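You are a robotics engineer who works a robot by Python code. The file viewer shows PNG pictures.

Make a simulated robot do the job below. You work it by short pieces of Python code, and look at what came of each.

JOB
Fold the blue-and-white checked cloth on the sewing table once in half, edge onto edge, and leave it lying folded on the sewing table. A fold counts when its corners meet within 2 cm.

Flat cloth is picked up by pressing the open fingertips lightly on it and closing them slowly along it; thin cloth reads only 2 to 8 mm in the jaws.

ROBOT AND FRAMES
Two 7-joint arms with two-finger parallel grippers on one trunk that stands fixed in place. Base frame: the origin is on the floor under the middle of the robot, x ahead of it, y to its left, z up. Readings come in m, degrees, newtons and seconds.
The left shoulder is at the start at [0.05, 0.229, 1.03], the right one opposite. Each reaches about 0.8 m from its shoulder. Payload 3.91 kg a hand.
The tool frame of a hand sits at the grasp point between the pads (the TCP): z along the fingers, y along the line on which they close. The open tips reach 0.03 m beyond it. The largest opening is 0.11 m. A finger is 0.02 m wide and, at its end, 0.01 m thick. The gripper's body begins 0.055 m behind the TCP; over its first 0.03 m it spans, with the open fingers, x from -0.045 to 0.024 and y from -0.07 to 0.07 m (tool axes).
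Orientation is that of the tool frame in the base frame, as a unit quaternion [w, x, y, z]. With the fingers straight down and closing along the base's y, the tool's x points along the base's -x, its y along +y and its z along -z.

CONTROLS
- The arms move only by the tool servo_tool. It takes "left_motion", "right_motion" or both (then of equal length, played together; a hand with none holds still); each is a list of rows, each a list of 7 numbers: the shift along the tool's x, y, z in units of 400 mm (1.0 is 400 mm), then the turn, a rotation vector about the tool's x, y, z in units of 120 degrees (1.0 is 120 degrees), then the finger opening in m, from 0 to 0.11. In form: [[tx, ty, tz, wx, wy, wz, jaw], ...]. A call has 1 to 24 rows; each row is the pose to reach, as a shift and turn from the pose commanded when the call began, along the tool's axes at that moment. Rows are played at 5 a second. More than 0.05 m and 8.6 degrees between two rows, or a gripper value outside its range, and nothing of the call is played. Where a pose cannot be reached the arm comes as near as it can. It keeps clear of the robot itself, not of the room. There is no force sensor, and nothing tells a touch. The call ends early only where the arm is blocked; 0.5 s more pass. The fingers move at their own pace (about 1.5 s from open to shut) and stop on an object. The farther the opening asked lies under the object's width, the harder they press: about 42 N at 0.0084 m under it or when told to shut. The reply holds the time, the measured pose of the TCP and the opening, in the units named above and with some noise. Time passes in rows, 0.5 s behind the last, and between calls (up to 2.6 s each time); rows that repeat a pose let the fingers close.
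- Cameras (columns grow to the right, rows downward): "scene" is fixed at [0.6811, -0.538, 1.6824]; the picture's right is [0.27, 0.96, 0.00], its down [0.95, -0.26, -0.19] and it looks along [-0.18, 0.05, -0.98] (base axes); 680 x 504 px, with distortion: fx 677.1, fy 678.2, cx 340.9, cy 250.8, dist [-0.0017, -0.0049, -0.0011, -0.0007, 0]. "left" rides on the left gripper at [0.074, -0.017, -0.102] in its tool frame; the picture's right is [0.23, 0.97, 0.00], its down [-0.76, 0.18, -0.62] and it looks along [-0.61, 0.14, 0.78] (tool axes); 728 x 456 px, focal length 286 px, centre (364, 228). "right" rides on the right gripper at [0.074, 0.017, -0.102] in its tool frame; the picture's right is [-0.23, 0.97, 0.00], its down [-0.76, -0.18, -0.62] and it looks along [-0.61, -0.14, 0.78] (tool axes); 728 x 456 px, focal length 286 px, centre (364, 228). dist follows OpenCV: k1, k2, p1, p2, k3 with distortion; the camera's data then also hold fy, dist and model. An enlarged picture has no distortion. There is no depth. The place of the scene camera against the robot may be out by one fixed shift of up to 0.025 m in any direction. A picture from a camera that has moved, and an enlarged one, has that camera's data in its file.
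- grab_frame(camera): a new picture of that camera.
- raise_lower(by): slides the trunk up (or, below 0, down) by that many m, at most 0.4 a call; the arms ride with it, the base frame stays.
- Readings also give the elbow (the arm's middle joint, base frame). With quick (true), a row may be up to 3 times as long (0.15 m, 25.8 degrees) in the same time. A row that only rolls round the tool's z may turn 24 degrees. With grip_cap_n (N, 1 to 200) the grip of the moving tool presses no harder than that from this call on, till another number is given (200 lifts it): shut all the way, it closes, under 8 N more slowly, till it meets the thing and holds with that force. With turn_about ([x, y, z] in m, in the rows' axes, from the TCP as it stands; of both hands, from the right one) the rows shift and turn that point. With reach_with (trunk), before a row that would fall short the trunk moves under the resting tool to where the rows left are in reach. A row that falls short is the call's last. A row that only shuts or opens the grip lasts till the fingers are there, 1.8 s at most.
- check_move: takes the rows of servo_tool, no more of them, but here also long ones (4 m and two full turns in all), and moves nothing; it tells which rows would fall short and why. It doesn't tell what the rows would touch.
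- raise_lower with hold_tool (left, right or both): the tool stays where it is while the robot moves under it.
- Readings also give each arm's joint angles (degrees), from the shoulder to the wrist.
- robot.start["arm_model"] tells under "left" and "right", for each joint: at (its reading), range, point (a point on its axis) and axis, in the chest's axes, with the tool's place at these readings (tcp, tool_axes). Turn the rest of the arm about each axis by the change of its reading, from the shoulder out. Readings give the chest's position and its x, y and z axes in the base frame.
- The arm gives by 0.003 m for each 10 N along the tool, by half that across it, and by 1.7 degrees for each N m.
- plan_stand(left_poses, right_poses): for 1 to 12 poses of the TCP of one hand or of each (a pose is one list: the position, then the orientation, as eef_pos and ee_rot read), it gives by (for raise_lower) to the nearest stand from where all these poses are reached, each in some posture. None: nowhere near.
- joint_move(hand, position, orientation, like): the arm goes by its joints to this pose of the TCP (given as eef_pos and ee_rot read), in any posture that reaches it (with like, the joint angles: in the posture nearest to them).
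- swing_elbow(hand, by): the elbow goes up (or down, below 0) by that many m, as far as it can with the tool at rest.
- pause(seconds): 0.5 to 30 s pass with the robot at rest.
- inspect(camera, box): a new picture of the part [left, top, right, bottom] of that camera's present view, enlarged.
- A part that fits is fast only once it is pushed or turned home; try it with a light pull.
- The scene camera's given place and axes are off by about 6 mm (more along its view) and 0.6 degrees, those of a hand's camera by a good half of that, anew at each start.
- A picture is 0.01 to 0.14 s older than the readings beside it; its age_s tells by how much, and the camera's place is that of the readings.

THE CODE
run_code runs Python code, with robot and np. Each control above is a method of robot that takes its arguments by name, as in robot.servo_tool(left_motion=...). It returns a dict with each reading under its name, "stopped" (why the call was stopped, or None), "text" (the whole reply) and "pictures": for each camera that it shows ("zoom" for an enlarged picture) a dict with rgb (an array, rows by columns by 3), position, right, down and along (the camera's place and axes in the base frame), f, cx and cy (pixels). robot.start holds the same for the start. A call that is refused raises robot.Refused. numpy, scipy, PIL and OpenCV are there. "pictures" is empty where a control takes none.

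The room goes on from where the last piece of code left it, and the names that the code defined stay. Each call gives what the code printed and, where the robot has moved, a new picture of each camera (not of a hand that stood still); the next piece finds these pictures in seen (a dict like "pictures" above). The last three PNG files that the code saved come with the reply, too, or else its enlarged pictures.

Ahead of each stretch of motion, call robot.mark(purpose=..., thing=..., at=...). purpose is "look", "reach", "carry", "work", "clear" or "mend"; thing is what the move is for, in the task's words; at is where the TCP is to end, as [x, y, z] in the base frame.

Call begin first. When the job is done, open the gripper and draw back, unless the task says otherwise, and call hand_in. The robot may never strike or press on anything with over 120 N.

Request:
begin()

```text
The code runs in /workdir/runs/start0.
t: 0.0
left_eef_pos: [0.4133, -0.0516, 1.0395]
left_ee_rot: [0.001, -0.001, 1.0, 0.0]
left_gripper_width: 0.11
left_joint angles: [101.5, 0.4, -66.5, 77.6, 97.0, -115.2, 81.2]
left_elbow: [0.3496, 0.2134, 1.0988]
right_eef_pos: [0.2813, -0.4, 0.9892]
right_ee_rot: [0.0, 0.001, 1.0, 0.0]
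right_gripper_width: 0.11
right_joint angles: [24.7, 126.2, -14.3, 123.5, 125.1, -83.7, 19.0]
right_elbow: [-0.0056, -0.4825, 1.1991]
trunk travel left (down, up): [-0.25, 0.253]
chest position: [-0.0001, 0.0002, 1.0308]
chest axes: [[1.0, 0.0, 0.0], [0.0, 1.0, 0.0], [0.0, 0.0, 1.0]]
at 0 s; pictures: scene, right, left
```

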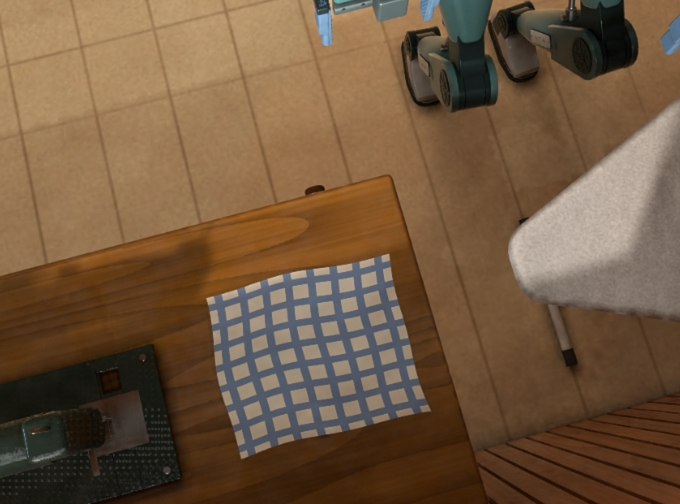

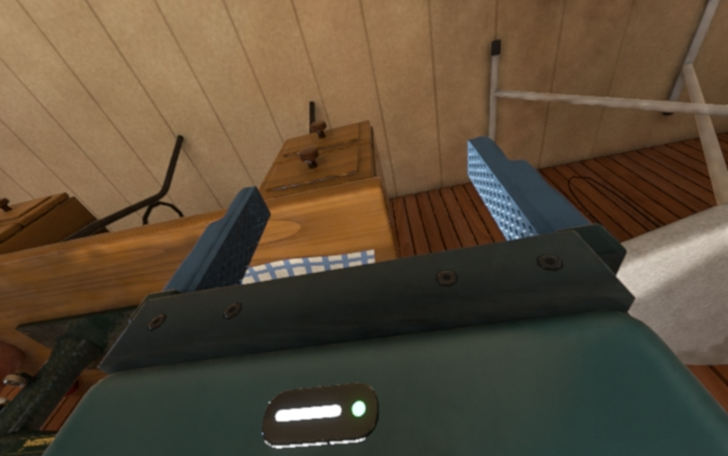

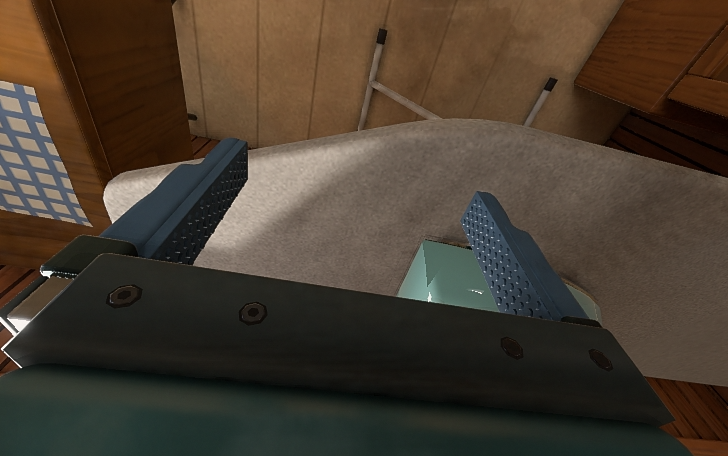

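```python
import json, cv2
from PIL import Image
print(robot.start.keys())
for k,v in robot.start.items():
    if k not in ('pictures','text'): print(k, v)
for c,p in robot.start['pictures'].items():
    print(c,{k:(v if k!='rgb' else v.shape) for k,v in p.items()})
r=robot.inspect(camera='scene',box=[180,230,460,480])
z=r['pictures']['zoom']; print({k:(v if k!='rgb' else v.shape) for k,v in z.items()})
Z0=z
```

```text
dict_keys(['stopped', 'text', 't', 'left_eef_pos', 'left_ee_rot', 'left_gripper_width', 'left_joint angles', 'left_elbow', 'right_eef_pos', 'right_ee_rot', 'right_gripper_width', 'right_joint angles', 'right_elbow', 'trunk travel left (down, up)', 'chest position', 'chest axes', 'pictures', 'arm_model'])
stopped None
t 0.0
left_eef_pos [0.4133, -0.0516, 1.0395]
left_ee_rot [0.001, -0.001, 1.0, 0.0]
left_gripper_width 0.11
left_joint angles [101.5, 0.4, -66.5, 77.6, 97.0, -115.2, 81.2]
left_elbow [0.3496, 0.2134, 1.0988]
right_eef_pos [0.2813, -0.4, 0.9892]
right_ee_rot [0.0, 0.001, 1.0, 0.0]
right_gripper_width 0.11
right_joint angles [24.7, 126.2, -14.3, 123.5, 125.1, -83.7, 19.0]
right_elbow [-0.0056, -0.4825, 1.1991]
trunk travel left (down, up) [-0.25, 0.253]
chest position [-0.0001, 0.0002, 1.0308]
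chest axes [[1.0, 0.0, 0.0], [0.0, 1.0, 0.0], [0.0, 0.0, 1.0]]
arm_model {'left': {'at': [101.52, 0.37, -66.53, 77.56, 97.04, -115.17, 81.22], 'range': [[-66.0, 170.0], [-23.0, 147.0], [-147.0, 147.0], [2.0, 144.0], [-164.0, 164.0], [-115.0, 115.0], [-172.0, 172.0]], 'point': [[0.05, 0.1646, 0.0], [0.05, 0.229, 0.0], [0.1411, 0.2296, 0.0186], [0.3523, 0.2127, 0.0698], [0.3851, 0.1309, 0.1128], [0.4135, -0.0515, 0.1995], [0.4135, -0.0515, 0.1445]], 'axis': [[0.0, -1.0, 0.0], [-0.1998, 0.0, 0.9798], [-0.9798, -0.0065, -0.1998], [0.1858, -0.3982, -0.8983], [-0.1391, 0.8943, -0.4252], [-0.9881, -0.1537, 0.0001], [0.0001, 0.0, 1.0]], 'slides': [False, False, False, False, False, False, False], 'tcp': [0.4134, -0.0515, 0.0095], 'tool_axes': [[-1.0, -0.0011, 0.0001], [-0.0011, 1.0, 0.0], [-0.0001, 0.0, -1.0]]}, 'right': {'at': [24.69, 126.25, -14.26, 123.48, 125.14, -83.71, 18.99], 'range': [[-66.0, 170.0], [-23.0, 147.0], [-147.0, 147.0], [2.0, 144.0], [-164.0, 164.0], [-115.0, 115.0], [-172.0, 172.0]], 'point': [[0.05, -0.1646, 0.0], [0.05, -0.229, 0.0], [0.027, -0.304, 0.05], [-0.0073, -0.4819, 0.171], [0.0895, -0.4659, 0.172], [0.2812, -0.3999, 0.1497], [0.2812, -0.3999, 0.0947]], 'axis': [[0.0, -1.0, 0.0], [-0.9086, 0.0, -0.4177], [-0.247, -0.8065, 0.5372], [-0.1027, 0.573, 0.8131], [0.9399, 0.3235, -0.1093], [0.3254, -0.9456, -0.0003], [0.0001, 0.0004, -1.0]], 'slides': [False, False, False, False, False, False, False], 'tcp': [0.2812, -0.3999, -0.0403], 'tool_axes': [[-1.0, 0.0, -0.0001], [0.0, 1.0, 0.0004], [0.0001, 0.0004, -1.0]]}}
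scene {'position': array([ 0.6811, -0.538 ,  1.6824]), 'right': array([0.2659, 0.964 , 0.    ]), 'down': array([ 0.9461, -0.261 , -0.1915]), 'along': array([-0.1847,  0.0509, -0.9815]), 'f': 677.1, 'cx': 340.9, 'cy': 250.8, 'fy': 678.2, 'dist': array([-0.0017, -0.0049, -0.0011, -0.0007,  0.    ]), 'model': 'radial', 'age_s': 0.054, 'rgb': (504, 680, 3)}
right {'position': array([ 0.2064, -0.3844,  1.0925]), 'right': array([2.253e-01, 9.742e-01, 5.000e-04]), 'down': array([ 0.762 , -0.1765,  0.623 ]), 'along': array([ 0.6071, -0.14  , -0.7822]), 'f': 285.9, 'cx': 364.0, 'cy': 228.0, 'age_s': 0.05, 'rgb': (456, 728, 3)}
left {'position': array([ 0.3384, -0.0688,  1.1408]), 'right': array([-2.295e-01,  9.733e-01, -7.000e-04]), 'down': array([0.7614, 0.1799, 0.6228]), 'along': array([ 0.6063,  0.1423, -0.7823]), 'f': 285.9, 'cx': 364.0, 'cy': 228.0, 'age_s': 0.053, 'rgb': (456, 728, 3)}
{'position': array([ 0.6811, -0.538 ,  1.6824]), 'right': array([0.2659, 0.964 , 0.    ]), 'down': array([ 0.9461, -0.261 , -0.1915]), 'along': array([-0.1847,  0.0509, -0.9815]), 'f': 1372.8, 'cx': 382.1, 'cy': 42.0, 'age_s': 0.054, 'rgb': (507, 680, 3)}
at 0 s; pictures: 002_zoom.png
```

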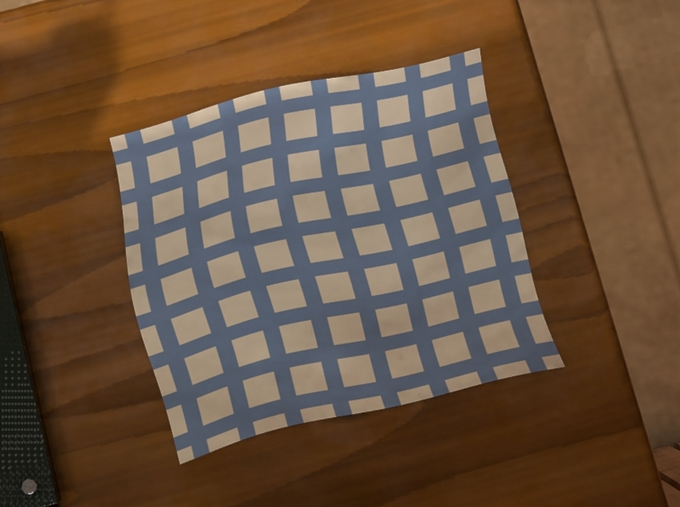

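```python
r=robot.inspect(camera='right',box=[230,160,430,290]); ZR=r['pictures']['zoom']
r=robot.inspect(camera='left',box=[0,60,260,250]); ZL=r['pictures']['zoom']
for z in (ZR,ZL): print({k:(v if k!='rgb' else v.shape) for k,v in z.items()})
```

```text
{'position': array([ 0.2064, -0.3844,  1.0925]), 'right': array([2.253e-01, 9.742e-01, 5.000e-04]), 'down': array([ 0.762 , -0.1765,  0.623 ]), 'along': array([ 0.6071, -0.14  , -0.7822]), 'f': 1002.9, 'cx': 483.3, 'cy': 238.5, 'age_s': 0.05, 'rgb': (456, 728, 3)}
{'position': array([ 0.3384, -0.0688,  1.1408]), 'right': array([-2.295e-01,  9.733e-01, -7.000e-04]), 'down': array([0.7614, 0.1799, 0.6228]), 'along': array([ 0.6063,  0.1423, -0.7823]), 'f': 686.2, 'cx': 873.6, 'cy': 403.2, 'age_s': 0.053, 'rgb': (456, 728, 3)}
at 0 s; pictures: 003_zoom.png, 004_zoom.png
```

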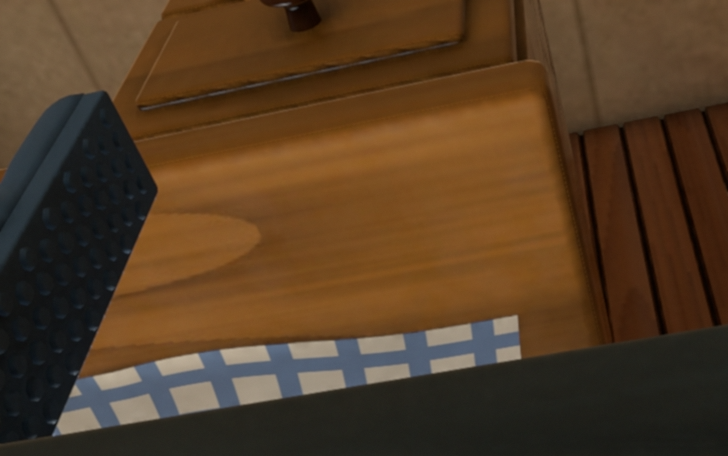

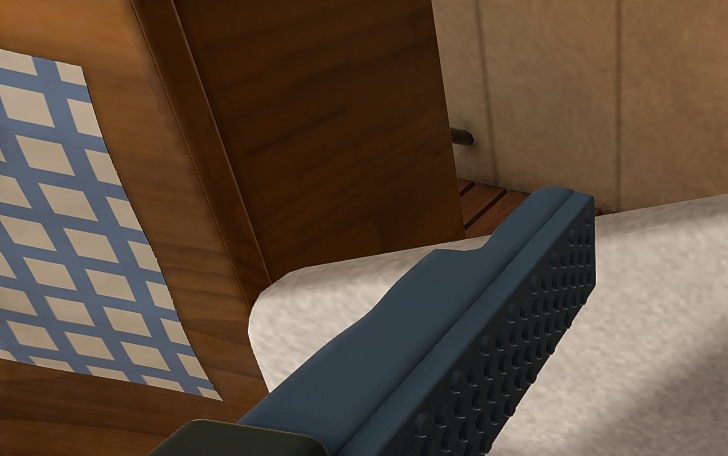

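```python
def ray(p,u,v):
    d=p['along']+p['right']*(u-p['cx'])/p['f']+p['down']*(v-p['cy'])/p.get('fy',p['f'])
    return np.array(p['position'],float), d/np.linalg.norm(d)
def tri(rs):
    A=np.zeros((3,3));b=np.zeros(3)
    for o,d in rs:
        M=np.eye(3)-np.outer(d,d);A+=M;b+=M@o
    x=np.linalg.solve(A,b)
    return x,[float(np.linalg.norm((np.eye(3)-np.outer(d,d))@(x-o))) for o,d in rs]
def onz(p,u,v,z):
    o,d=ray(p,u,v);return o+d*(z-o[2])/d[2]
def proj(p,X):
    d=np.array(X)-p['position'];w=d@p['along']
    return np.array([p['cx']+p['f']*(d@p['right'])/w,p['cy']+p.get('fy',p['f'])*(d@p['down'])/w])
np.set_printoptions(precision=4,suppress=True)
a_s=ray(Z0,480,48.5);a_r=ray(ZR,518,315.5);a_l=ray(ZL,81.5,66)
print(tri([a_s,a_r]),tri([a_s,a_l]),tri([a_l,a_r]),tri([a_s,a_l,a_r]),sep='\n')
b_s=ray(Z0,564.5,367);b_l=ray(ZL,222.5,401)
print(tri([b_s,b_l]))
for z in (0.72,0.74,0.76,0.78):
    print(z,[onz(Z0,*uv,z) for uv in [(480,48.5),(564.5,367),(180,463.5),(110,138)]])
```

```text
(array([ 0.5257, -0.4331,  0.7472]), [0.008038244683158186, 0.008038244683158138])
(array([ 0.5202, -0.4328,  0.764 ]), [0.01152006206389801, 0.011520062063897937])
(array([ 0.5097, -0.4387,  0.7634]), [0.0012302323065840179, 0.0012302323065839238])
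(array([ 0.519 , -0.4361,  0.7578]), [0.014095069307830874, 0.009868719784810269, 0.0053429578126431695])
(array([ 0.7409, -0.4394,  0.7646]), [0.009125913333350458, 0.009125913333350623])
0.72 [array([ 0.5231, -0.422 ,  0.72  ]), array([ 0.751 , -0.4282,  0.72  ]), array([ 0.7428, -0.6963,  0.72  ]), array([ 0.5154, -0.6913,  0.72  ])]
0.74 [array([ 0.5264, -0.4244,  0.74  ]), array([ 0.7496, -0.4304,  0.74  ]), array([ 0.7415, -0.693 ,  0.74  ]), array([ 0.5189, -0.6881,  0.74  ])]
0.76 [array([ 0.5297, -0.4268,  0.76  ]), array([ 0.7481, -0.4327,  0.76  ]), array([ 0.7402, -0.6898,  0.76  ]), array([ 0.5223, -0.6849,  0.76  ])]
0.78 [array([ 0.533 , -0.4292,  0.78  ]), array([ 0.7467, -0.435 ,  0.78  ]), array([ 0.7389, -0.6865,  0.78  ]), array([ 0.5258, -0.6817,  0.78  ])]
at 0 s; pictures: none, as the robot has not moved
```

```python
from scipy.spatial.transform import Rotation as Rot
r=robot.inspect(camera='scene',box=[195,245,315,345]); 
r=robot.inspect(camera='scene',box=[320,340,440,440]); 
r=robot.inspect(camera='scene',box=[0,150,500,504]); ZW=r['pictures']['zoom']
S0=robot.start['pictures']['scene']
off=np.array([-0.02,-0.012,0])
for n,uv in dict(tcorner=(391,174),tnear=(0,274),tleft=(487,500),mach1=(152,345),mach2=(182,481)).items():
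    print(n,onz(S0,*uv,0.763)+off)
print('board tip',onz(S0,509,250,0.9)+off, onz(S0,509,250,0.85)+off)
print(tri([ray(S0,509,255),ray(ZL,250,320)]))
```

```text
tcorner [ 0.4004 -0.4046  0.763 ]
tnear [ 0.3948 -0.9626  0.763 ]
tleft [ 0.8537 -0.4075  0.763 ]
mach1 [ 0.5448 -0.7819  0.763 ]
mach2 [ 0.7261 -0.7819  0.763 ]
board tip [ 0.5656 -0.3183  0.9   ] [ 0.5595 -0.3035  0.85  ]
(array([ 0.5787, -0.3062,  0.8674]), [0.011559417473728954, 0.011559417473728878])
at 0 s; pictures: 005_zoom.png, 006_zoom.png, 007_zoom.png
```

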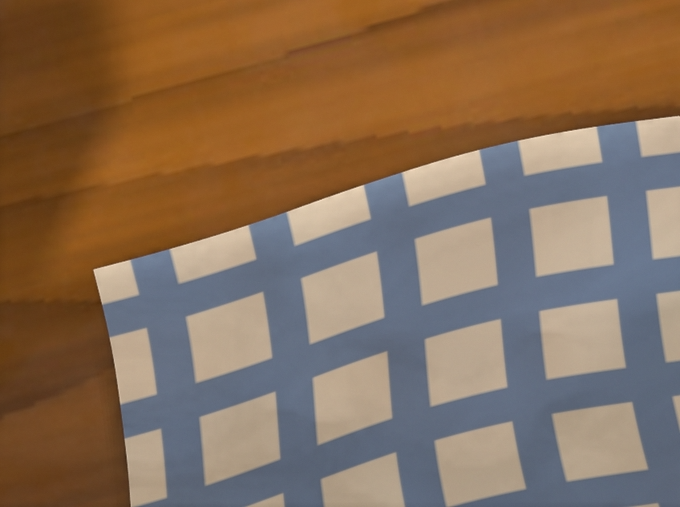

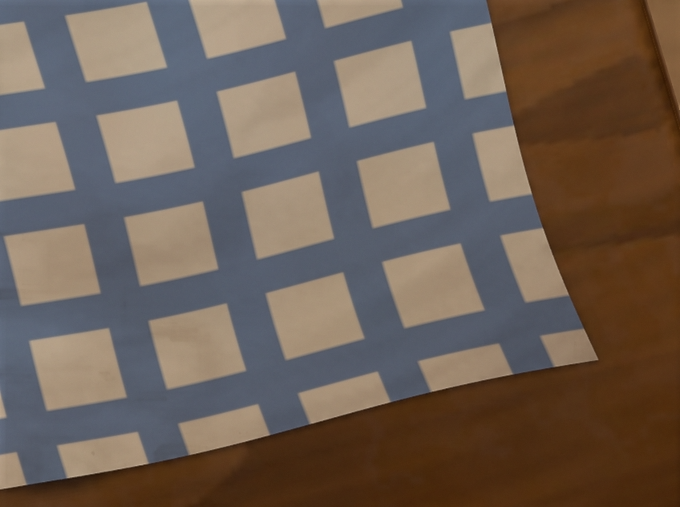

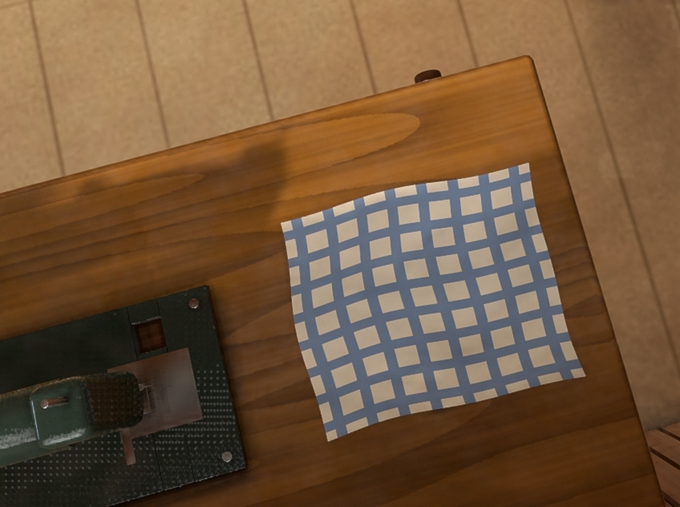

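```python
def Rtool(yaw,tilt,roll=0):
    # yaw: heading (deg) toward which the fingers lean; tilt from vertical; roll about tool z
    R0=Rot.from_matrix(np.array([[-1,0,0],[0,1,0],[0,0,-1.]]).T)
    return Rot.from_euler('z',yaw,degrees=True)*Rot.from_euler('y',-tilt,degrees=True)*R0*Rot.from_euler('z',roll,degrees=True)
def q(R):
    x=R.as_quat();return [float(x[3]),float(x[0]),float(x[1]),float(x[2])]
print(Rtool(0,30).as_matrix())
ZT=0.763
pts=dict(AB=(0.619,-0.45),DC=(0.611,-0.69),AD=(0.51,-0.568),BC=(0.715,-0.573),A=(0.515,-0.445),B=(0.72,-0.45),C=(0.71,-0.695),D=(0.51,-0.69))
for n,(x,y) in pts.items():
    yaw=np.degrees(np.arctan2(y+0.229,x-0.05))
    for t in (0,15,30,45,55,65,75):
        R=Rtool(yaw,t);p=np.array([x,y,ZT+0.003])-0.03*R.as_matrix()[:,2]
        r=robot.plan_stand(right_poses=[list(map(float,p))+q(R)])
        print(n,round(yaw),t,r['text'][:150].replace('\n',' | '))
```

```text
[[-0.866  0.     0.5  ]
 [ 0.     1.     0.   ]
 [-0.5    0.    -0.866]]
AB -21 0 by: None
AB -21 15 by: 0.0
AB -21 30 by: 0.0
AB -21 45 by: 0.0
AB -21 55 by: 0.0
AB -21 65 by: 0.0
AB -21 75 by: 0.0
DC -39 0 by: None
DC -39 15 by: None
DC -39 30 by: None
DC -39 45 by: -0.1
DC -39 55 by: -0.1
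DC -39 65 by: -0.1
DC -39 75 by: -0.2
AD -36 0 by: 0.0
AD -36 15 by: 0.0
AD -36 30 by: 0.0
AD -36 45 by: 0.0
AD -36 55 by: 0.0
AD -36 65 by: 0.0
AD -36 75 by: 0.0
BC -27 0 by: None
BC -27 15 by: None
BC -27 30 by: None
BC -27 45 by: None
BC -27 55 by: -0.1
BC -27 65 by: -0.1
BC -27 75 by: -0.2
A -25 0 by: 0.0
A -25 15 by: 0.0
A -25 30 by: 0.0
A -25 45 by: 0.0
A -25 55 by: 0.0
A -25 65 by: 0.0
A -25 75 by: 0.0
B -18 0 by: None
B -18 15 by: None
B -18 30 by: None
B -18 45 by: -0.1
B -18 55 by: -0.1
B -18 65 by: -0.1
B -18 75 by: -0.2
C -35 0 by: None
C -35 15 by: None
C -35 30 by: None
C -35 45 by: None
C -35 55 by: None
C -35 65 by: None
C -35 75 by: None
D -45 0 by: None
D -45 15 by: None
D -45 30 by: 0.0
D -45 45 by: -0.1
D -45 55 by: 0.0
D -45 65 by: 0.0
D -45 75 by: 0.0
at 0 s; pictures: scene
```

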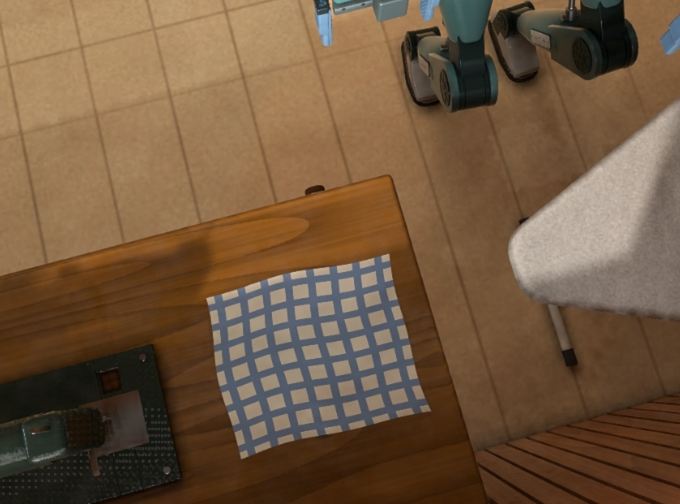

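```python
from scipy import ndimage as ndi
r=robot.inspect(camera='scene',box=[195,240,445,470]); Z1=r['pictures']['zoom']
im=Z1['rgb'].astype(float)
white=(im[...,2]>85)&(im[...,0]>im[...,2]+10)&(im[...,2]/im[...,0]>0.62)
lab,n=ndi.label(ndi.binary_opening(white,iterations=2))
cs=[]
for i in range(1,n+1):
    m=lab==i;a=m.sum()
    if 600<a<1600:
        v,u=ndi.center_of_mass(m);cs.append((*(onz(Z1,u,v,ZT)+off)[:2],a))
cs=np.array(cs);print(len(cs))
cs=cs[np.argsort(cs[:,1])]
print(cs)
```

```text
49
[[   0.6107   -0.6753 1050.    ]
 [   0.6374   -0.6739 1085.    ]
 [   0.5839   -0.6738 1002.    ]
 [   0.6642   -0.6718 1093.    ]
 [   0.6909   -0.6709 1086.    ]
 [   0.5569   -0.6697  973.    ]
 [   0.53     -0.666   986.    ]
 [   0.6081   -0.6428 1049.    ]
 [   0.5812   -0.6419  991.    ]
 [   0.6349   -0.6412 1072.    ]
 [   0.6619   -0.6396 1069.    ]
 [   0.689    -0.6394 1088.    ]
 [   0.5544   -0.6382  955.    ]
 [   0.5277   -0.634   961.    ]
 [   0.6078   -0.6101 1055.    ]
 [   0.5805   -0.6099 1026.    ]
 [   0.6352   -0.6085 1073.    ]
 [   0.6904   -0.608  1098.    ]
 [   0.6628   -0.6076 1087.    ]
 [   0.5534   -0.6067  980.    ]
 [   0.5262   -0.6023  968.    ]
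 [   0.5832   -0.5777 1047.    ]
 [   0.6109   -0.5773 1071.    ]
 [   0.6938   -0.5766 1103.    ]
 [   0.6386   -0.5761 1079.    ]
 [   0.6662   -0.576  1098.    ]
 [   0.5555   -0.5751 1003.    ]
 [   0.5279   -0.5707  987.    ]
 [   0.5873   -0.5451 1035.    ]
 [   0.6964   -0.5451 1086.    ]
 [   0.6147   -0.5446 1055.    ]
 [   0.6693   -0.5445 1068.    ]
 [   0.6421   -0.5438 1056.    ]
 [   0.5598   -0.5434 1003.    ]
 [   0.5321   -0.5392  984.    ]
 [   0.6972   -0.5133 1082.    ]
 [   0.6704   -0.5129 1039.    ]
 [   0.5899   -0.5124 1020.    ]
 [   0.6436   -0.5118 1026.    ]
 [   0.6168   -0.5117 1030.    ]
 [   0.5629   -0.5113  987.    ]
 [   0.5357   -0.5077  958.    ]
 [   0.6709   -0.4815 1047.    ]
 [   0.6979   -0.4813 1098.    ]
 [   0.644    -0.48   1018.    ]
 [   0.5904   -0.4796 1018.    ]
 [   0.6172   -0.4792 1024.    ]
 [   0.5637   -0.4792  985.    ]
 [   0.5369   -0.4761  930.    ]]
at 0 s; pictures: 065_zoom.png
```

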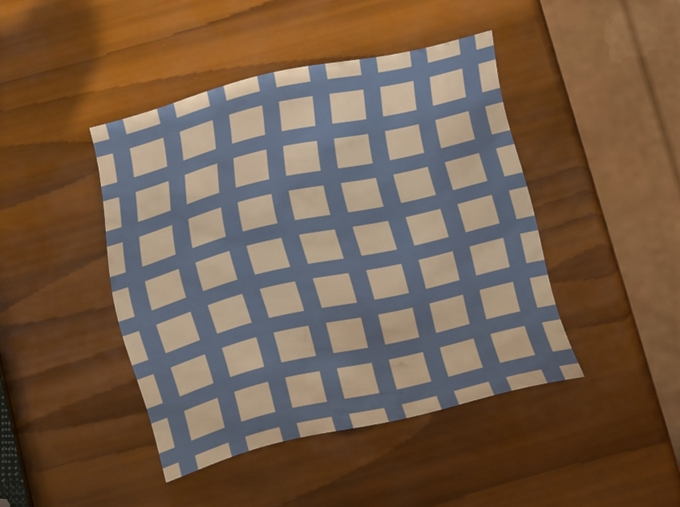

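```python
import time, os, scipy.sparse as sp
print(os.cpu_count())
class Cloth:
    # u: along grasped edge (W), v: travel direction (L); grasped edge at v=0
    def __init__(s,W,L,nu,nv,c,mu=0.6,diag='same',shear=1.0):
        s.nu,s.nv,s.W,s.L,s.mu=nu,nv,W,L,mu
        U,V=np.meshgrid(np.linspace(-W/2,W/2,nu),np.linspace(0,L,nv),indexing='ij')
        s.X0=np.stack([U.ravel(),V.ravel(),0*U.ravel()],1);N=nu*nv
        idx=lambda i,j:i*nv+j;s.idx=idx
        T=[]
        for i in range(nu-1):
            for j in range(nv-1):
                a,b,c_,d=idx(i,j),idx(i+1,j),idx(i+1,j+1),idx(i,j+1)
                if diag=='same' or (i+j)%2==0: T+=[(a,b,c_),(a,c_,d)]
                else: T+=[(a,b,d),(b,c_,d)]
        s.T=np.array(T);E={}
        for t in T:
            for k in range(3):
                e=tuple(sorted((t[k],t[(k+1)%3])));E.setdefault(e,[]).append(t[(k+2)%3])
        s.E=np.array(list(E));d0=s.X0[s.E[:,0]]-s.X0[s.E[:,1]];s.l0=np.linalg.norm(d0,axis=1)
        s.k=np.where((abs(d0[:,0])>1e-6)&(abs(d0[:,1])>1e-6),shear,1.0)*5e5
        s.D=sp.csr_matrix((np.r_[np.ones(len(E)),-np.ones(len(E))],(np.r_[np.arange(len(E)),np.arange(len(E))],np.r_[s.E[:,0],s.E[:,1]])),shape=(len(E),N));s.DT=s.D.T.tocsr()
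        Q=np.zeros((N,N))
        def cot(a,b):return a@b/np.linalg.norm(np.cross(a,b))
        for e,o in E.items():
            if len(o)==2:
                x0,x1,x2,x3=s.X0[[e[0],e[1],o[0],o[1]]]
                e0,e1,e2,e3,e4=x1-x0,x2-x0,x3-x0,x2-x1,x3-x1
                c1,c2,c3,c4=cot(e0,e1),cot(e0,e2),cot(-e0,e3),cot(-e0,e4)
                K=np.array([c3+c4,c1+c2,-c1-c3,-c2-c4]);A=(np.linalg.norm(np.cross(e0,e1))+np.linalg.norm(np.cross(e0,e2)))/2
                ii=[e[0],e[1],o[0],o[1]];Q[np.ix_(ii,ii)]+=np.outer(K,K)/A
        s.Q=sp.csr_matrix(Q*(c**3*9.81)/(W*L/N))
        s.X=s.X0.copy();s.X[:,2]+=np.random.RandomState(0).rand(N)*3e-4;s.V=0*s.X
    def run(s,dur,pins=None,dt=5e-4,damp=4):
        X,V=s.X,s.V;n=int(dur/dt)
        if pins:
            ids,fn=pins;ts=np.linspace(0,1,61);PP=np.array([fn(t) for t in ts])
        for it in range(n):
            d=s.D@X;l=np.sqrt((d*d).sum(1));u=d/l[:,None]
            f=s.k*(l-s.l0)+30*((s.D@V)*u).sum(1)
            A=-(s.DT@(u*f[:,None]))-s.Q@(X+0.002*V);A[:,2]-=9.81
            V+=dt*(A-damp*V)
            pen=-(X[:,2]+dt*V[:,2]);m=pen>0
            dvn=np.where(m,pen/dt,0);V[:,2]+=dvn
            vt=np.sqrt(V[:,0]**2+V[:,1]**2)+1e-12;V[:,:2]*=np.maximum(0,1-s.mu*dvn/vt)[:,None]
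            if pins:
                a=(it+1)/n*60;i=min(int(a),59);V[ids]=(PP[i]+(PP[i+1]-PP[i])*(a-i)-X[ids])/dt
            X+=dt*V
    def err(s):
        i=s.idx;X=s.X
        return [X[i(k,0)]-X[i(k,s.nv-1)] for k in (0,s.nu//2,s.nu-1)]
    def draw(s,sz=200):
        img=np.full((sz+100,sz,3),255,np.uint8);X=s.X;sc=sz/0.36
        nz=np.cross(X[s.T[:,1]]-X[s.T[:,0]],X[s.T[:,2]]-X[s.T[:,0]]);nz/=np.linalg.norm(nz,axis=1)[:,None]
        for t in np.argsort(X[s.T][:,:,2].mean(1)-1e-3*s.X0[s.T][:,:,1].mean(1)):
            P=X[s.T[t]];pt=np.stack([(P[:,1]+0.05)*sc,(P[:,0]+0.18)*sc],1).astype(np.int32)
            g=0.5+0.5*abs(nz[t,2]);col=(np.array((120,160,255) if nz[t,2]>0 else (255,170,100))*g).tolist()
            cv2.fillConvexPoly(img,pt,col)
        for e in s.E:
            P=X[e];cv2.line(img,*[(int((p[1]+0.05)*sc),int(sz+95-p[2]*sc)) for p in P],(90,90,90),1)
        ed=[s.idx(k,0) for k in range(s.nu)]
        cv2.polylines(img,[np.stack([(X[ed,1]+0.05)*sc,(X[ed,0]+0.18)*sc],1).astype(np.int32)],False,(255,0,0),1)
        cv2.polylines(img,[np.stack([(X[ed,1]+0.05)*sc,sz+95-X[ed,2]*sc],1).astype(np.int32)],False,(255,0,0),1)
        return img
def trial(W,L,c,H,rot0,rot1,nu=11,nv=13,T=2.5,grip='edge',shear=1.0,mu=0.6,diag='same',pw=1.0):
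    s=Cloth(W,L,nu,nv,c,shear=shear,mu=mu,diag=diag);m=nu//2;i=s.idx;hv=L/(nv-1);hu=W/(nu-1)
    if grip=='edge':   # edge stands up in the jaws
        ids=[i(m,0),i(m,1)];loc=np.array([[0,0,hv],[0,0,0]]);p0=np.array([0,hv,0.001]);ve=L-hv
    elif grip=='ridge':
        ids=[i(m,0),i(m,1),i(m,2)];loc=np.array([[0,-0.002,0],[0,0,hv],[0,0.002,0]]);p0=np.array([0,hv,0.001]);ve=L-2*hv
    elif grip=='pleat':
        ids=[i(m-1,0),i(m,0),i(m+1,0)];loc=np.array([[-0.002,0,0],[0,0,hu],[0.002,0,0]]);p0=np.array([0,0,0.001]);ve=L
    else:
        ids=[i(m,0)];loc=np.zeros((1,3));p0=np.array([0,0,0.001]);ve=L
    st=s.X[ids].copy()
    def f0(t):
        P=st+(p0+loc-st)*t;P[:,2]=st[:,2]+(p0[2]+loc[:,2]-st[:,2])*np.sqrt(1-(1-t)**2);return P
    s.run(0.5,(ids,f0));ims=[s.draw()]
    def path(t):
        a=np.pi*t;p=np.array([0,p0[1]+(ve-p0[1])*(1-np.cos(a))/2,0.001+H*max(np.sin(a),0)**pw+0.008*t])
        R=Rot.from_euler('x',-(rot1-rot0)*t,degrees=True)
        return p+R.apply(loc)
    for k in range(4):
        s.run(T/4,(ids,lambda t:path((k+t)/4)));ims.append(s.draw())
    s.run(0.8);ims.append(s.draw())
    return s,np.hstack(ims)
t0=time.time();rows=[]
for c in (0.012,0.02,0.03):
    s,img=trial(0.218,0.257,c,0.10,0,0);rows.append(img);print(c,np.round(np.array(s.err())*100,1).tolist(),time.time()-t0)
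Image.fromarray(np.vstack(rows)).save('sim.png')
```

```text
2
0.012 [[2.9, 4.0, 0.0], [-2.6, -1.7, -0.0], [-7.3, -4.2, 0.0]] 1.2550625801086426
0.02 [[0.0, -0.0, 0.5], [-0.5, -2.6, 2.1], [-9.3, -4.8, 0.0]] 2.263552665710449
0.03 [[-0.0, -0.0, -0.0], [-0.0, 0.0, 0.0], [-0.0, -0.0, 0.0]] 3.3661670684814453
at 0 s; pictures: sim.png
```

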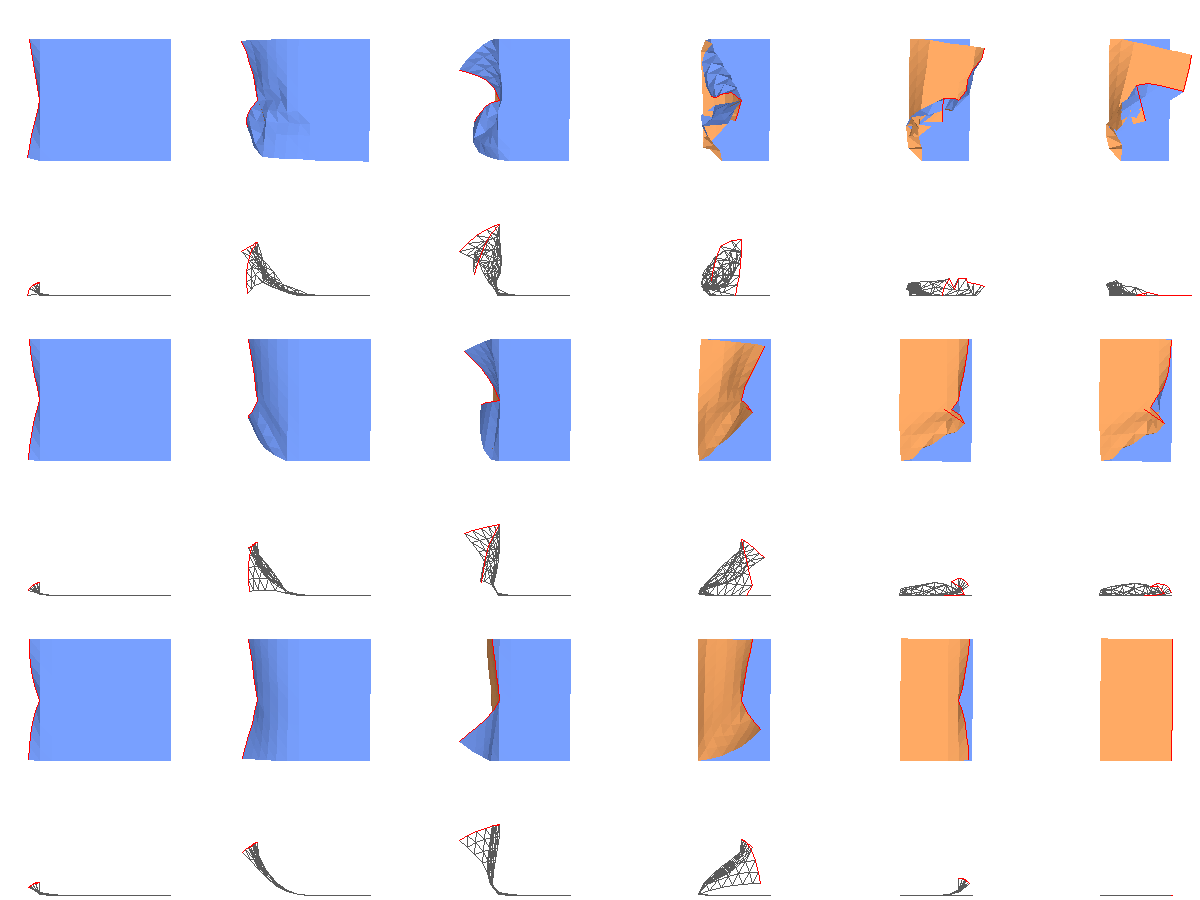

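```python
t0=time.time()
for (W,L,nu,nv) in ((0.218,0.257,11,13),):
  for grip in ('edge','ridge','pleat'):
    for H in (0.025,0.05,0.08,0.13):
        out=[]
        for c in (0.012,0.018,0.025):
            s,img=trial(W,L,c,H,0,0,nu=nu,nv=nv,grip=grip,pw=0.7)
            e=s.err();out.append([round(float(np.linalg.norm(x[:2]))*100,1) for x in e])
        print(W,grip,H,out)
print(time.time()-t0)
```

```text
0.218 edge 0.025 [[0.5, 0.3, 9.3], [4.3, 4.3, 4.3], [4.3, 4.3, 4.3]]
0.218 edge 0.05 [[0.0, 0.0, 13.4], [0.0, 0.0, 9.2], [0.0, 0.0, 0.0]]
0.218 edge 0.08 [[1.6, 1.1, 11.7], [0.1, 0.1, 13.9], [0.0, 0.0, 0.0]]
0.218 edge 0.13 [[4.3, 2.3, 13.3], [4.3, 4.0, 14.2], [4.2, 4.3, 4.3]]
0.218 ridge 0.025 [[3.6, 2.8, 10.5], [0.3, 2.2, 4.3], [0.4, 3.4, 4.3]]
0.218 ridge 0.05 [[4.4, 2.1, 13.8], [2.7, 2.0, 11.6], [3.5, 1.4, 3.4]]
0.218 ridge 0.08 [[4.3, 2.0, 14.2], [4.3, 3.0, 12.6], [4.4, 3.0, 0.4]]
0.218 ridge 0.13 [[2.8, 2.7, 14.9], [4.3, 0.9, 11.5], [4.3, 4.3, 4.3]]
0.218 pleat 0.025 [[14.0, 4.3, 13.5], [4.3, 5.5, 14.5], [4.3, 4.3, 4.3]]
0.218 pleat 0.05 [[9.7, 2.6, 9.7], [0.0, 0.1, 0.0], [0.2, 0.2, 15.3]]
0.218 pleat 0.08 [[9.7, 2.1, 8.7], [3.7, 2.5, 10.3], [7.3, 1.8, 15.7]]
0.218 pleat 0.13 [[11.1, 1.2, 10.8], [5.6, 0.3, 9.7], [6.6, 3.3, 16.2]]
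40.458261489868164
at 0 s; pictures: none, as the robot has not moved
```

```python
import shutil, importlib.util
print([(x,shutil.which(x)) for x in ('gcc','cc','clang','g++')], importlib.util.find_spec('numba'))
r=robot.inspect(camera='scene',box=[255,250,345,310])
r=robot.inspect(camera='right',box=[235,235,385,295])
```

```text
[('gcc', None), ('cc', None), ('clang', None), ('g++', None)] None
at 0 s; pictures: 066_zoom.png, 067_zoom.png
```

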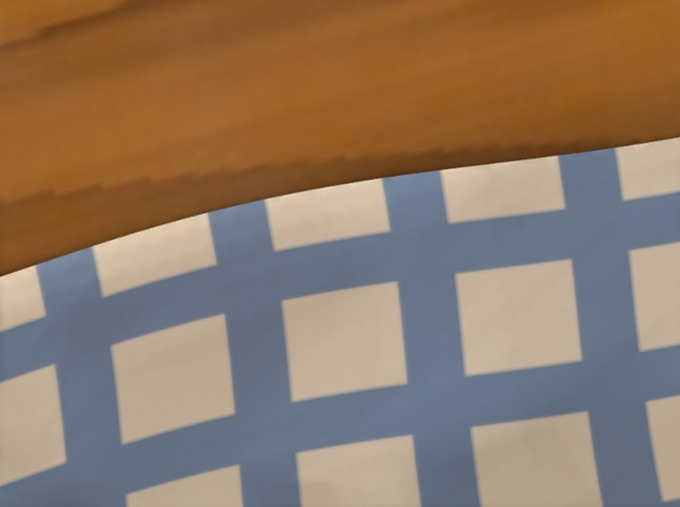

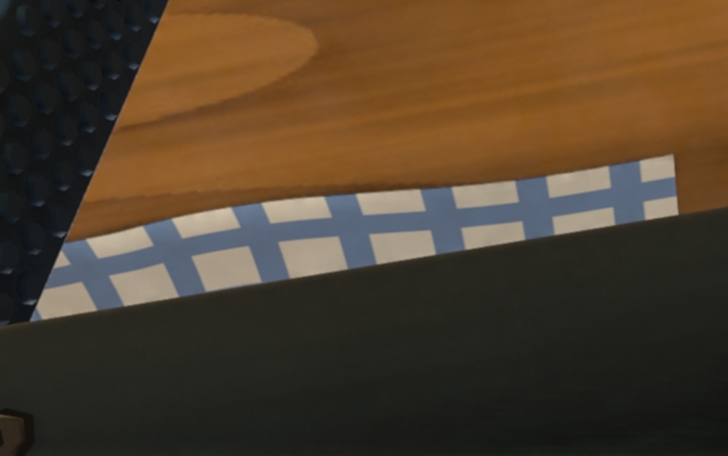

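```python
Zs=robot.inspect(camera='scene',box=[255,250,345,310])['pictures']['zoom']
Zr=robot.inspect(camera='right',box=[235,235,385,295])['pictures']['zoom']
pr=[(451,187),(421,189),(355,194),(325,197),(260,203),(232,207),(171,219),(143,226)]
ps=[(617,148),(557,156),(441,170),(383,179),(265,200),(208,213),(93,247),(37,265)]
Ar=onz(Zr,674,155,ZT);As=onz(Z0,480,48.5,ZT);print(Ar,As,Ar-As)
Zs2=dict(Zs);Zs2['position']=Zs['position']+(Ar-As)
for a,b in zip(pr,ps):
    print(tri([ray(Zr,*a),ray(Zs2,*b)]),onz(Zs2,*b,ZT))
```

```text
[ 0.5086 -0.4382  0.763 ] [ 0.5302 -0.4272  0.763 ] [-0.0216 -0.011   0.    ]
(array([ 0.5056, -0.5126,  0.7635]), [8.791799284005589e-08, 8.791799303786288e-08]) [ 0.5055 -0.5126  0.763 ]
(array([ 0.5043, -0.5231,  0.7633]), [0.0004943301284970557, 0.0004943301284969091]) [ 0.504  -0.5235  0.763 ]
(array([ 0.5011, -0.5444,  0.7639]), [0.0001423076239115269, 0.0001423076239116554]) [ 0.5009 -0.5446  0.763 ]
(array([ 0.5   , -0.5548,  0.7639]), [0.0004061477870212112, 0.00040614778702121435]) [ 0.4997 -0.5552  0.763 ]
(array([ 0.498 , -0.5767,  0.7638]), [0.00018685497858323785, 0.00018685497858298987]) [ 0.4977 -0.5769  0.763 ]
(array([ 0.4977, -0.587 ,  0.7636]), [0.0005502967380617566, 0.0005502967380614189]) [ 0.4973 -0.5875  0.763 ]
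(array([ 0.4981, -0.6088,  0.7639]), [0.00036960694359482085, 0.0003696069435947174]) [ 0.4978 -0.6092  0.763 ]
(array([ 0.4988, -0.6193,  0.7642]), [0.0004862920761997136, 0.00048629207619961995]) [ 0.4983 -0.6198  0.763 ]
at 0 s; pictures: 068_zoom.png, 069_zoom.png
```

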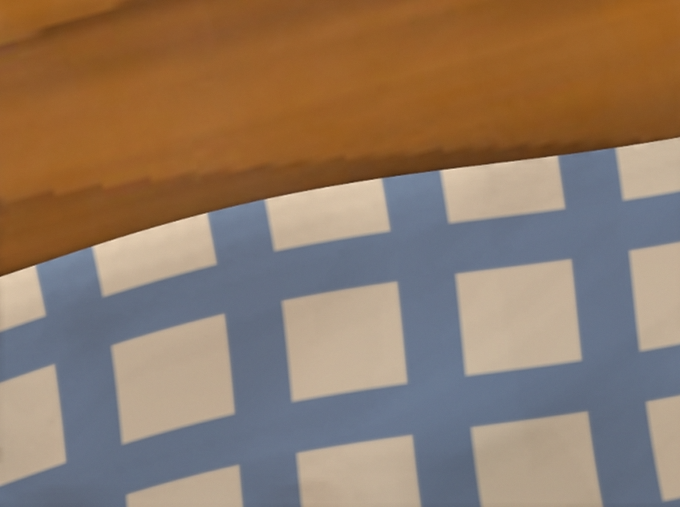

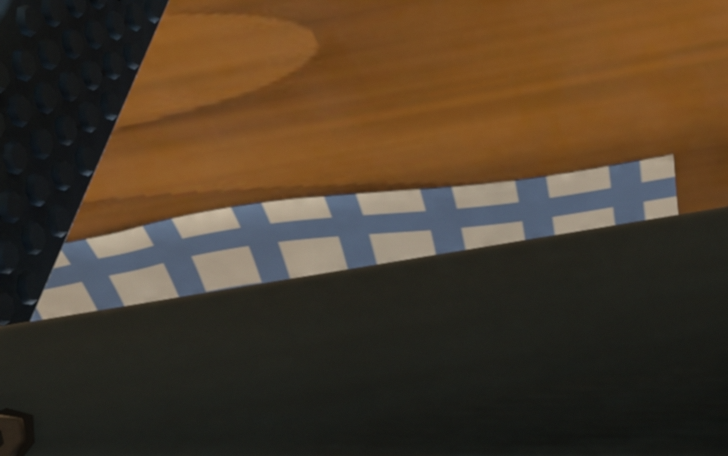

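```python
def trial2(W,L,c,H,rot,nu=11,nv=11,T=2.5,grip='ridge',shear=1.0,mu=0.6,diag='same',rotend=None,draw=False):
    s=Cloth(W,L,nu,nv,c,shear=shear,mu=mu,diag=diag);m=nu//2;i=s.idx;hv=L/(nv-1);hu=W/(nu-1)
    if rotend is None: rotend=rot
    if grip=='edge':
        ids=[i(m,0),i(m,1)];loc=np.array([[0,0,hv],[0,0,0]]);p0=np.array([0,hv,0.001]);ve=L-hv
    elif grip=='ridge':
        ids=[i(m,0),i(m,1),i(m,2)];loc=np.array([[0,-0.002,0],[0,0,hv],[0,0.002,0]]);p0=np.array([0,hv,0.001]);ve=L-2*hv
    elif grip=='pleat':
        ids=[i(m-1,0),i(m,0),i(m+1,0)];loc=np.array([[-0.002,0,0],[0,0,hu],[0.002,0,0]]);p0=np.array([0,0,0.001]);ve=L
    st=s.X[ids].copy()
    def f0(t):
        P=st+(p0+loc-st)*t;P[:,2]=st[:,2]+(p0[2]+loc[:,2]-st[:,2])*np.sqrt(1-(1-t)**2);return P
    s.run(0.4,(ids,f0));ims=[s.draw()] if draw else []
    def path(t):
        z=np.interp(t,[0,0.2,0.85,1],[0.001,H,H,0.01]);y=np.interp(t,[0,0.1,0.2,0.95,1],[p0[1],p0[1]+0.005,p0[1]+0.025,ve,ve])
        R=Rot.from_euler('x',-np.interp(t,[0,0.25,0.5,1],[0,rot,rot,rotend]),degrees=True)
        return np.array([0,y,z])+R.apply(loc)
    for k in range(4):
        s.run(T/4,(ids,lambda t:path((k+t)/4)))
        if draw: ims.append(s.draw())
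    e=s.err();s.run(0.5)
    if draw: ims.append(s.draw())
    return s,e,(np.hstack(ims) if draw else None)
t0=time.time()
for grip in ('ridge','pleat'):
  for H,rot in ((0.025,0),(0.025,50),(0.05,50),(0.09,50)):
    out=[]
    for c,diag in ((0.012,'same'),(0.018,'same'),(0.025,'same'),(0.012,'alt'),(0.018,'alt'),(0.025,'alt')):
        s,e,_=trial2(0.257,0.218,c,H,rot,grip=grip,diag=diag,rotend=0)
        e=s.err();out.append([round(float(abs(x[0]))*100) for x in (e[0],e[2])])
    print(grip,H,rot,out)
print(time.time()-t0)
```

```text
ridge 0.025 0 [[0, 3], [0, 3], [0, 0], [3, 3], [0, 0], [0, 0]]
ridge 0.025 50 [[4, 9], [0, 3], [0, 3], [4, 4], [0, 0], [2, 2]]
ridge 0.05 50 [[7, 8], [0, 0], [2, 0], [12, 12], [9, 9], [0, 0]]
ridge 0.09 50 [[5, 11], [1, 6], [0, 5], [9, 7], [13, 13], [0, 0]]
pleat 0.025 0 [[2, 10], [4, 9], [1, 6], [2, 2], [2, 2], [2, 2]]
pleat 0.025 50 [[2, 5], [6, 9], [4, 4], [3, 2], [10, 5], [3, 3]]
pleat 0.05 50 [[1, 10], [1, 4], [3, 0], [11, 8], [8, 7], [4, 4]]
pleat 0.09 50 [[8, 9], [3, 10], [2, 9], [12, 9], [13, 10], [13, 1]]
33.337833881378174
at 0 s; pictures: none, as the robot has not moved
```

```python
rows=[]
for c,diag,H,rot,n in ((0.012,'same',0.025,0,11),(0.012,'alt',0.025,0,11),(0.015,'same',0.015,0,11),(0.015,'same',0.025,0,15)):
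    s,e,img=trial2(0.257,0.218,c,H,rot,grip='ridge',diag=diag,rotend=0,draw=True,nu=n,nv=n);rows.append(img)
    print(np.round(np.array(s.err())*100,1).tolist())
Image.fromarray(np.vstack(rows)).save('sim.png')
```

```text
[[0.3, -5.1, 0.0], [0.0, -3.0, -0.0], [-3.4, -9.7, -0.0]]
[[3.1, -10.7, 0.0], [-0.0, -4.1, -0.0], [-3.1, -10.7, -0.0]]
[[0.0, -7.8, -0.0], [-0.3, -7.1, 0.0], [-9.2, -16.0, 0.0]]
[[0.0, -6.2, -0.0], [-0.7, -6.5, 0.6], [-1.3, -9.4, -0.0]]
at 0 s; pictures: sim.png
```

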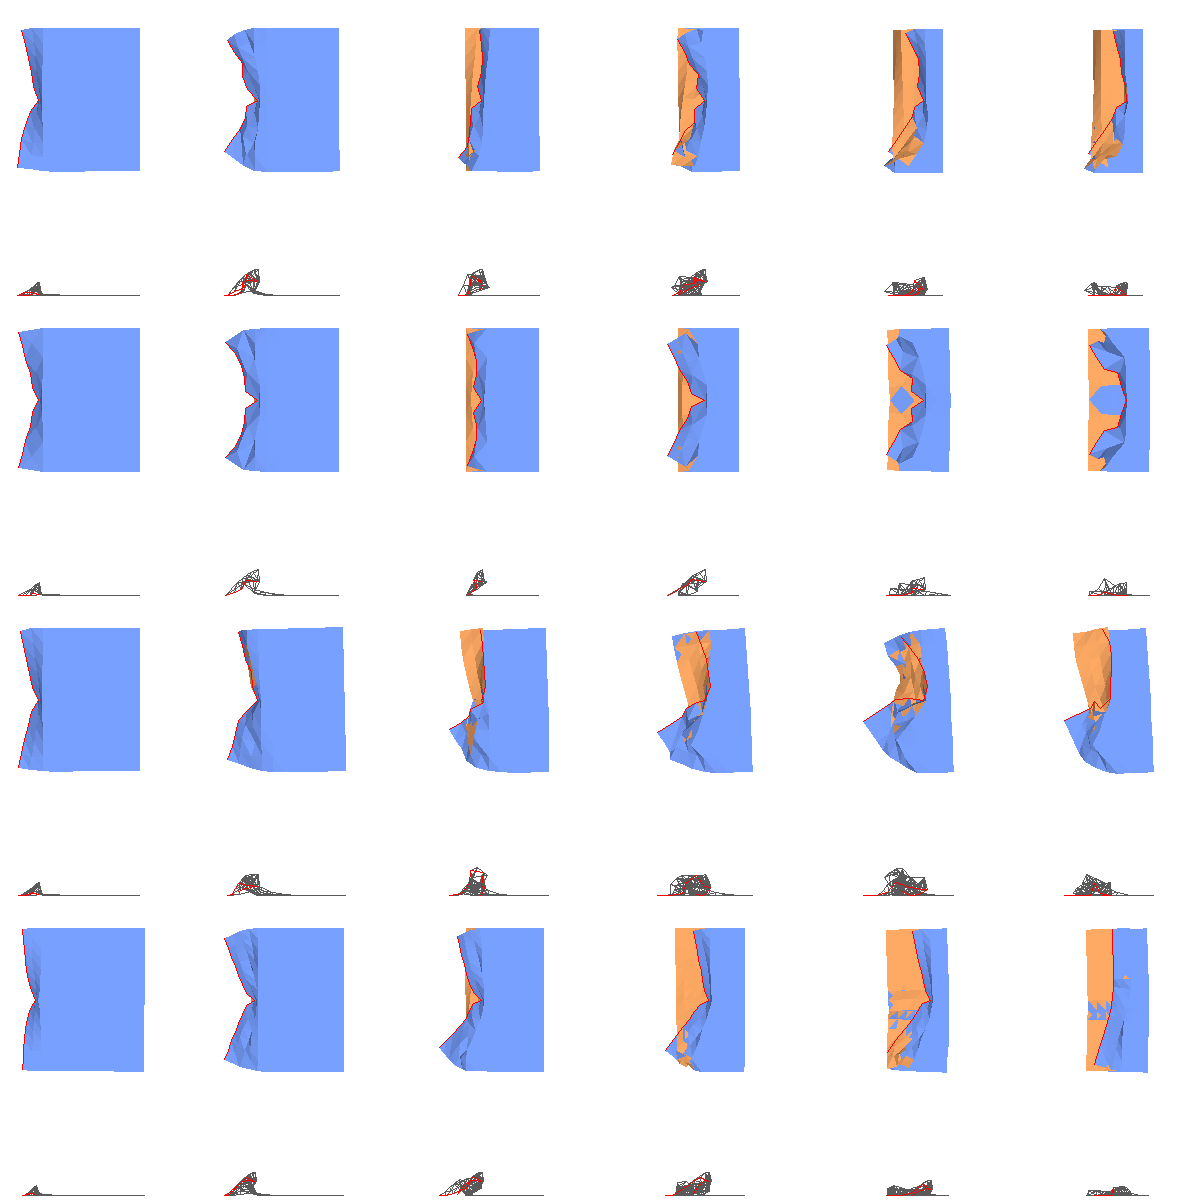

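```python
from scipy.spatial.transform import Slerp
from scipy.interpolate import PchipInterpolator
def Rq(w): return Rot.from_quat([w[1],w[2],w[3],w[0]])
CMD=dict(p=np.array(robot.start['right_eef_pos']),R=Rtool(0,0),j=0.11)
def rows_of(poses):
    out=[]
    for p,R,j in poses:
        t=CMD['R'].inv().apply(np.array(p)-CMD['p'])/0.4
        w=(CMD['R'].inv()*R).as_rotvec(degrees=True)/120
        out.append([*map(float,t),*map(float,w),float(j)])
    return out
def path(way,n,ease=True):
    # smooth path through waypoints (p,R,jaw), from the commanded pose, in n rows
    W=[(CMD['p'],CMD['R'],CMD['j'])]+list(way)
    d=[max(np.linalg.norm(np.array(b[0])-a[0])/0.05,(a[1].inv()*b[1]).magnitude()/np.radians(8.6),0.05) for a,b in zip(W,W[1:])]
    s=np.r_[0,np.cumsum(d)];s/=s[-1]
    P=PchipInterpolator(s,np.array([w[0] for w in W],float));SL=Slerp(s,Rot.concatenate([w[1] for w in W]))
    t=np.arange(1,n+1)/n
    if ease: t=np.clip(0.5*t+0.5*(3*t**2-2*t**3),0,1)
    return [(P(x),SL(x),np.interp(x,s,[w[2] for w in W])) for x in t]
LAST=None
def go(poses,**kw):
    global LAST
    r=robot.servo_tool(right_motion=rows_of(poses),**kw);LAST=r
    CMD.update(p=np.array(poses[-1][0],float),R=poses[-1][1],j=poses[-1][2])
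    e=np.array(r['right_eef_pos'])-CMD['p']
    print('t',r['t'],'stopped',r['stopped'],'pos',r['right_eef_pos'],'err',e,'rot err',np.round((Rq(r['right_ee_rot'])*CMD['R'].inv()).as_rotvec(degrees=True),2),'jaw',r['right_gripper_width'])
    print('  joints',r['right_joint angles'],'elbow',r['right_elbow'],'chest',r['chest position'])
    return r
def chk(poses): 
    r=robot.check_move(right_motion=rows_of(poses));print(r['text'][:900]);return r
for yaw in (90,-90):
    R=Rtool(yaw,0);print(yaw,R.as_matrix()[:,0])
    ps=path([((0.50,-0.556,0.87),R,0.045),((0.517,-0.566,0.793),R,0.045)],16)
    chk(ps)
    chk(ps+[((0.36,-0.566,0.85),R,0.0),((0.54,-0.566,0.81),R,0.0)])
```

```text
90 [-0. -1. -0.]
every row is in reach
right hand would fall short: row 18 (row 18: joint 1 at its end (1 is at the shoulder); short by 0.018 m and 0.0 degrees; another posture of the arm reaches the last pose; with reach_with the robot looks for a place from which the rows are in reach)
-90 [-0.  1.  0.]
every row is in reach
right hand would fall short: row 18 (row 18: joint 1 at its end (1 is at the shoulder); short by 0.018 m and 0.0 degrees; another posture of the arm reaches the last pose; with reach_with the robot looks for a place from which the rows are in reach)
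at 0 s; pictures: scene
```

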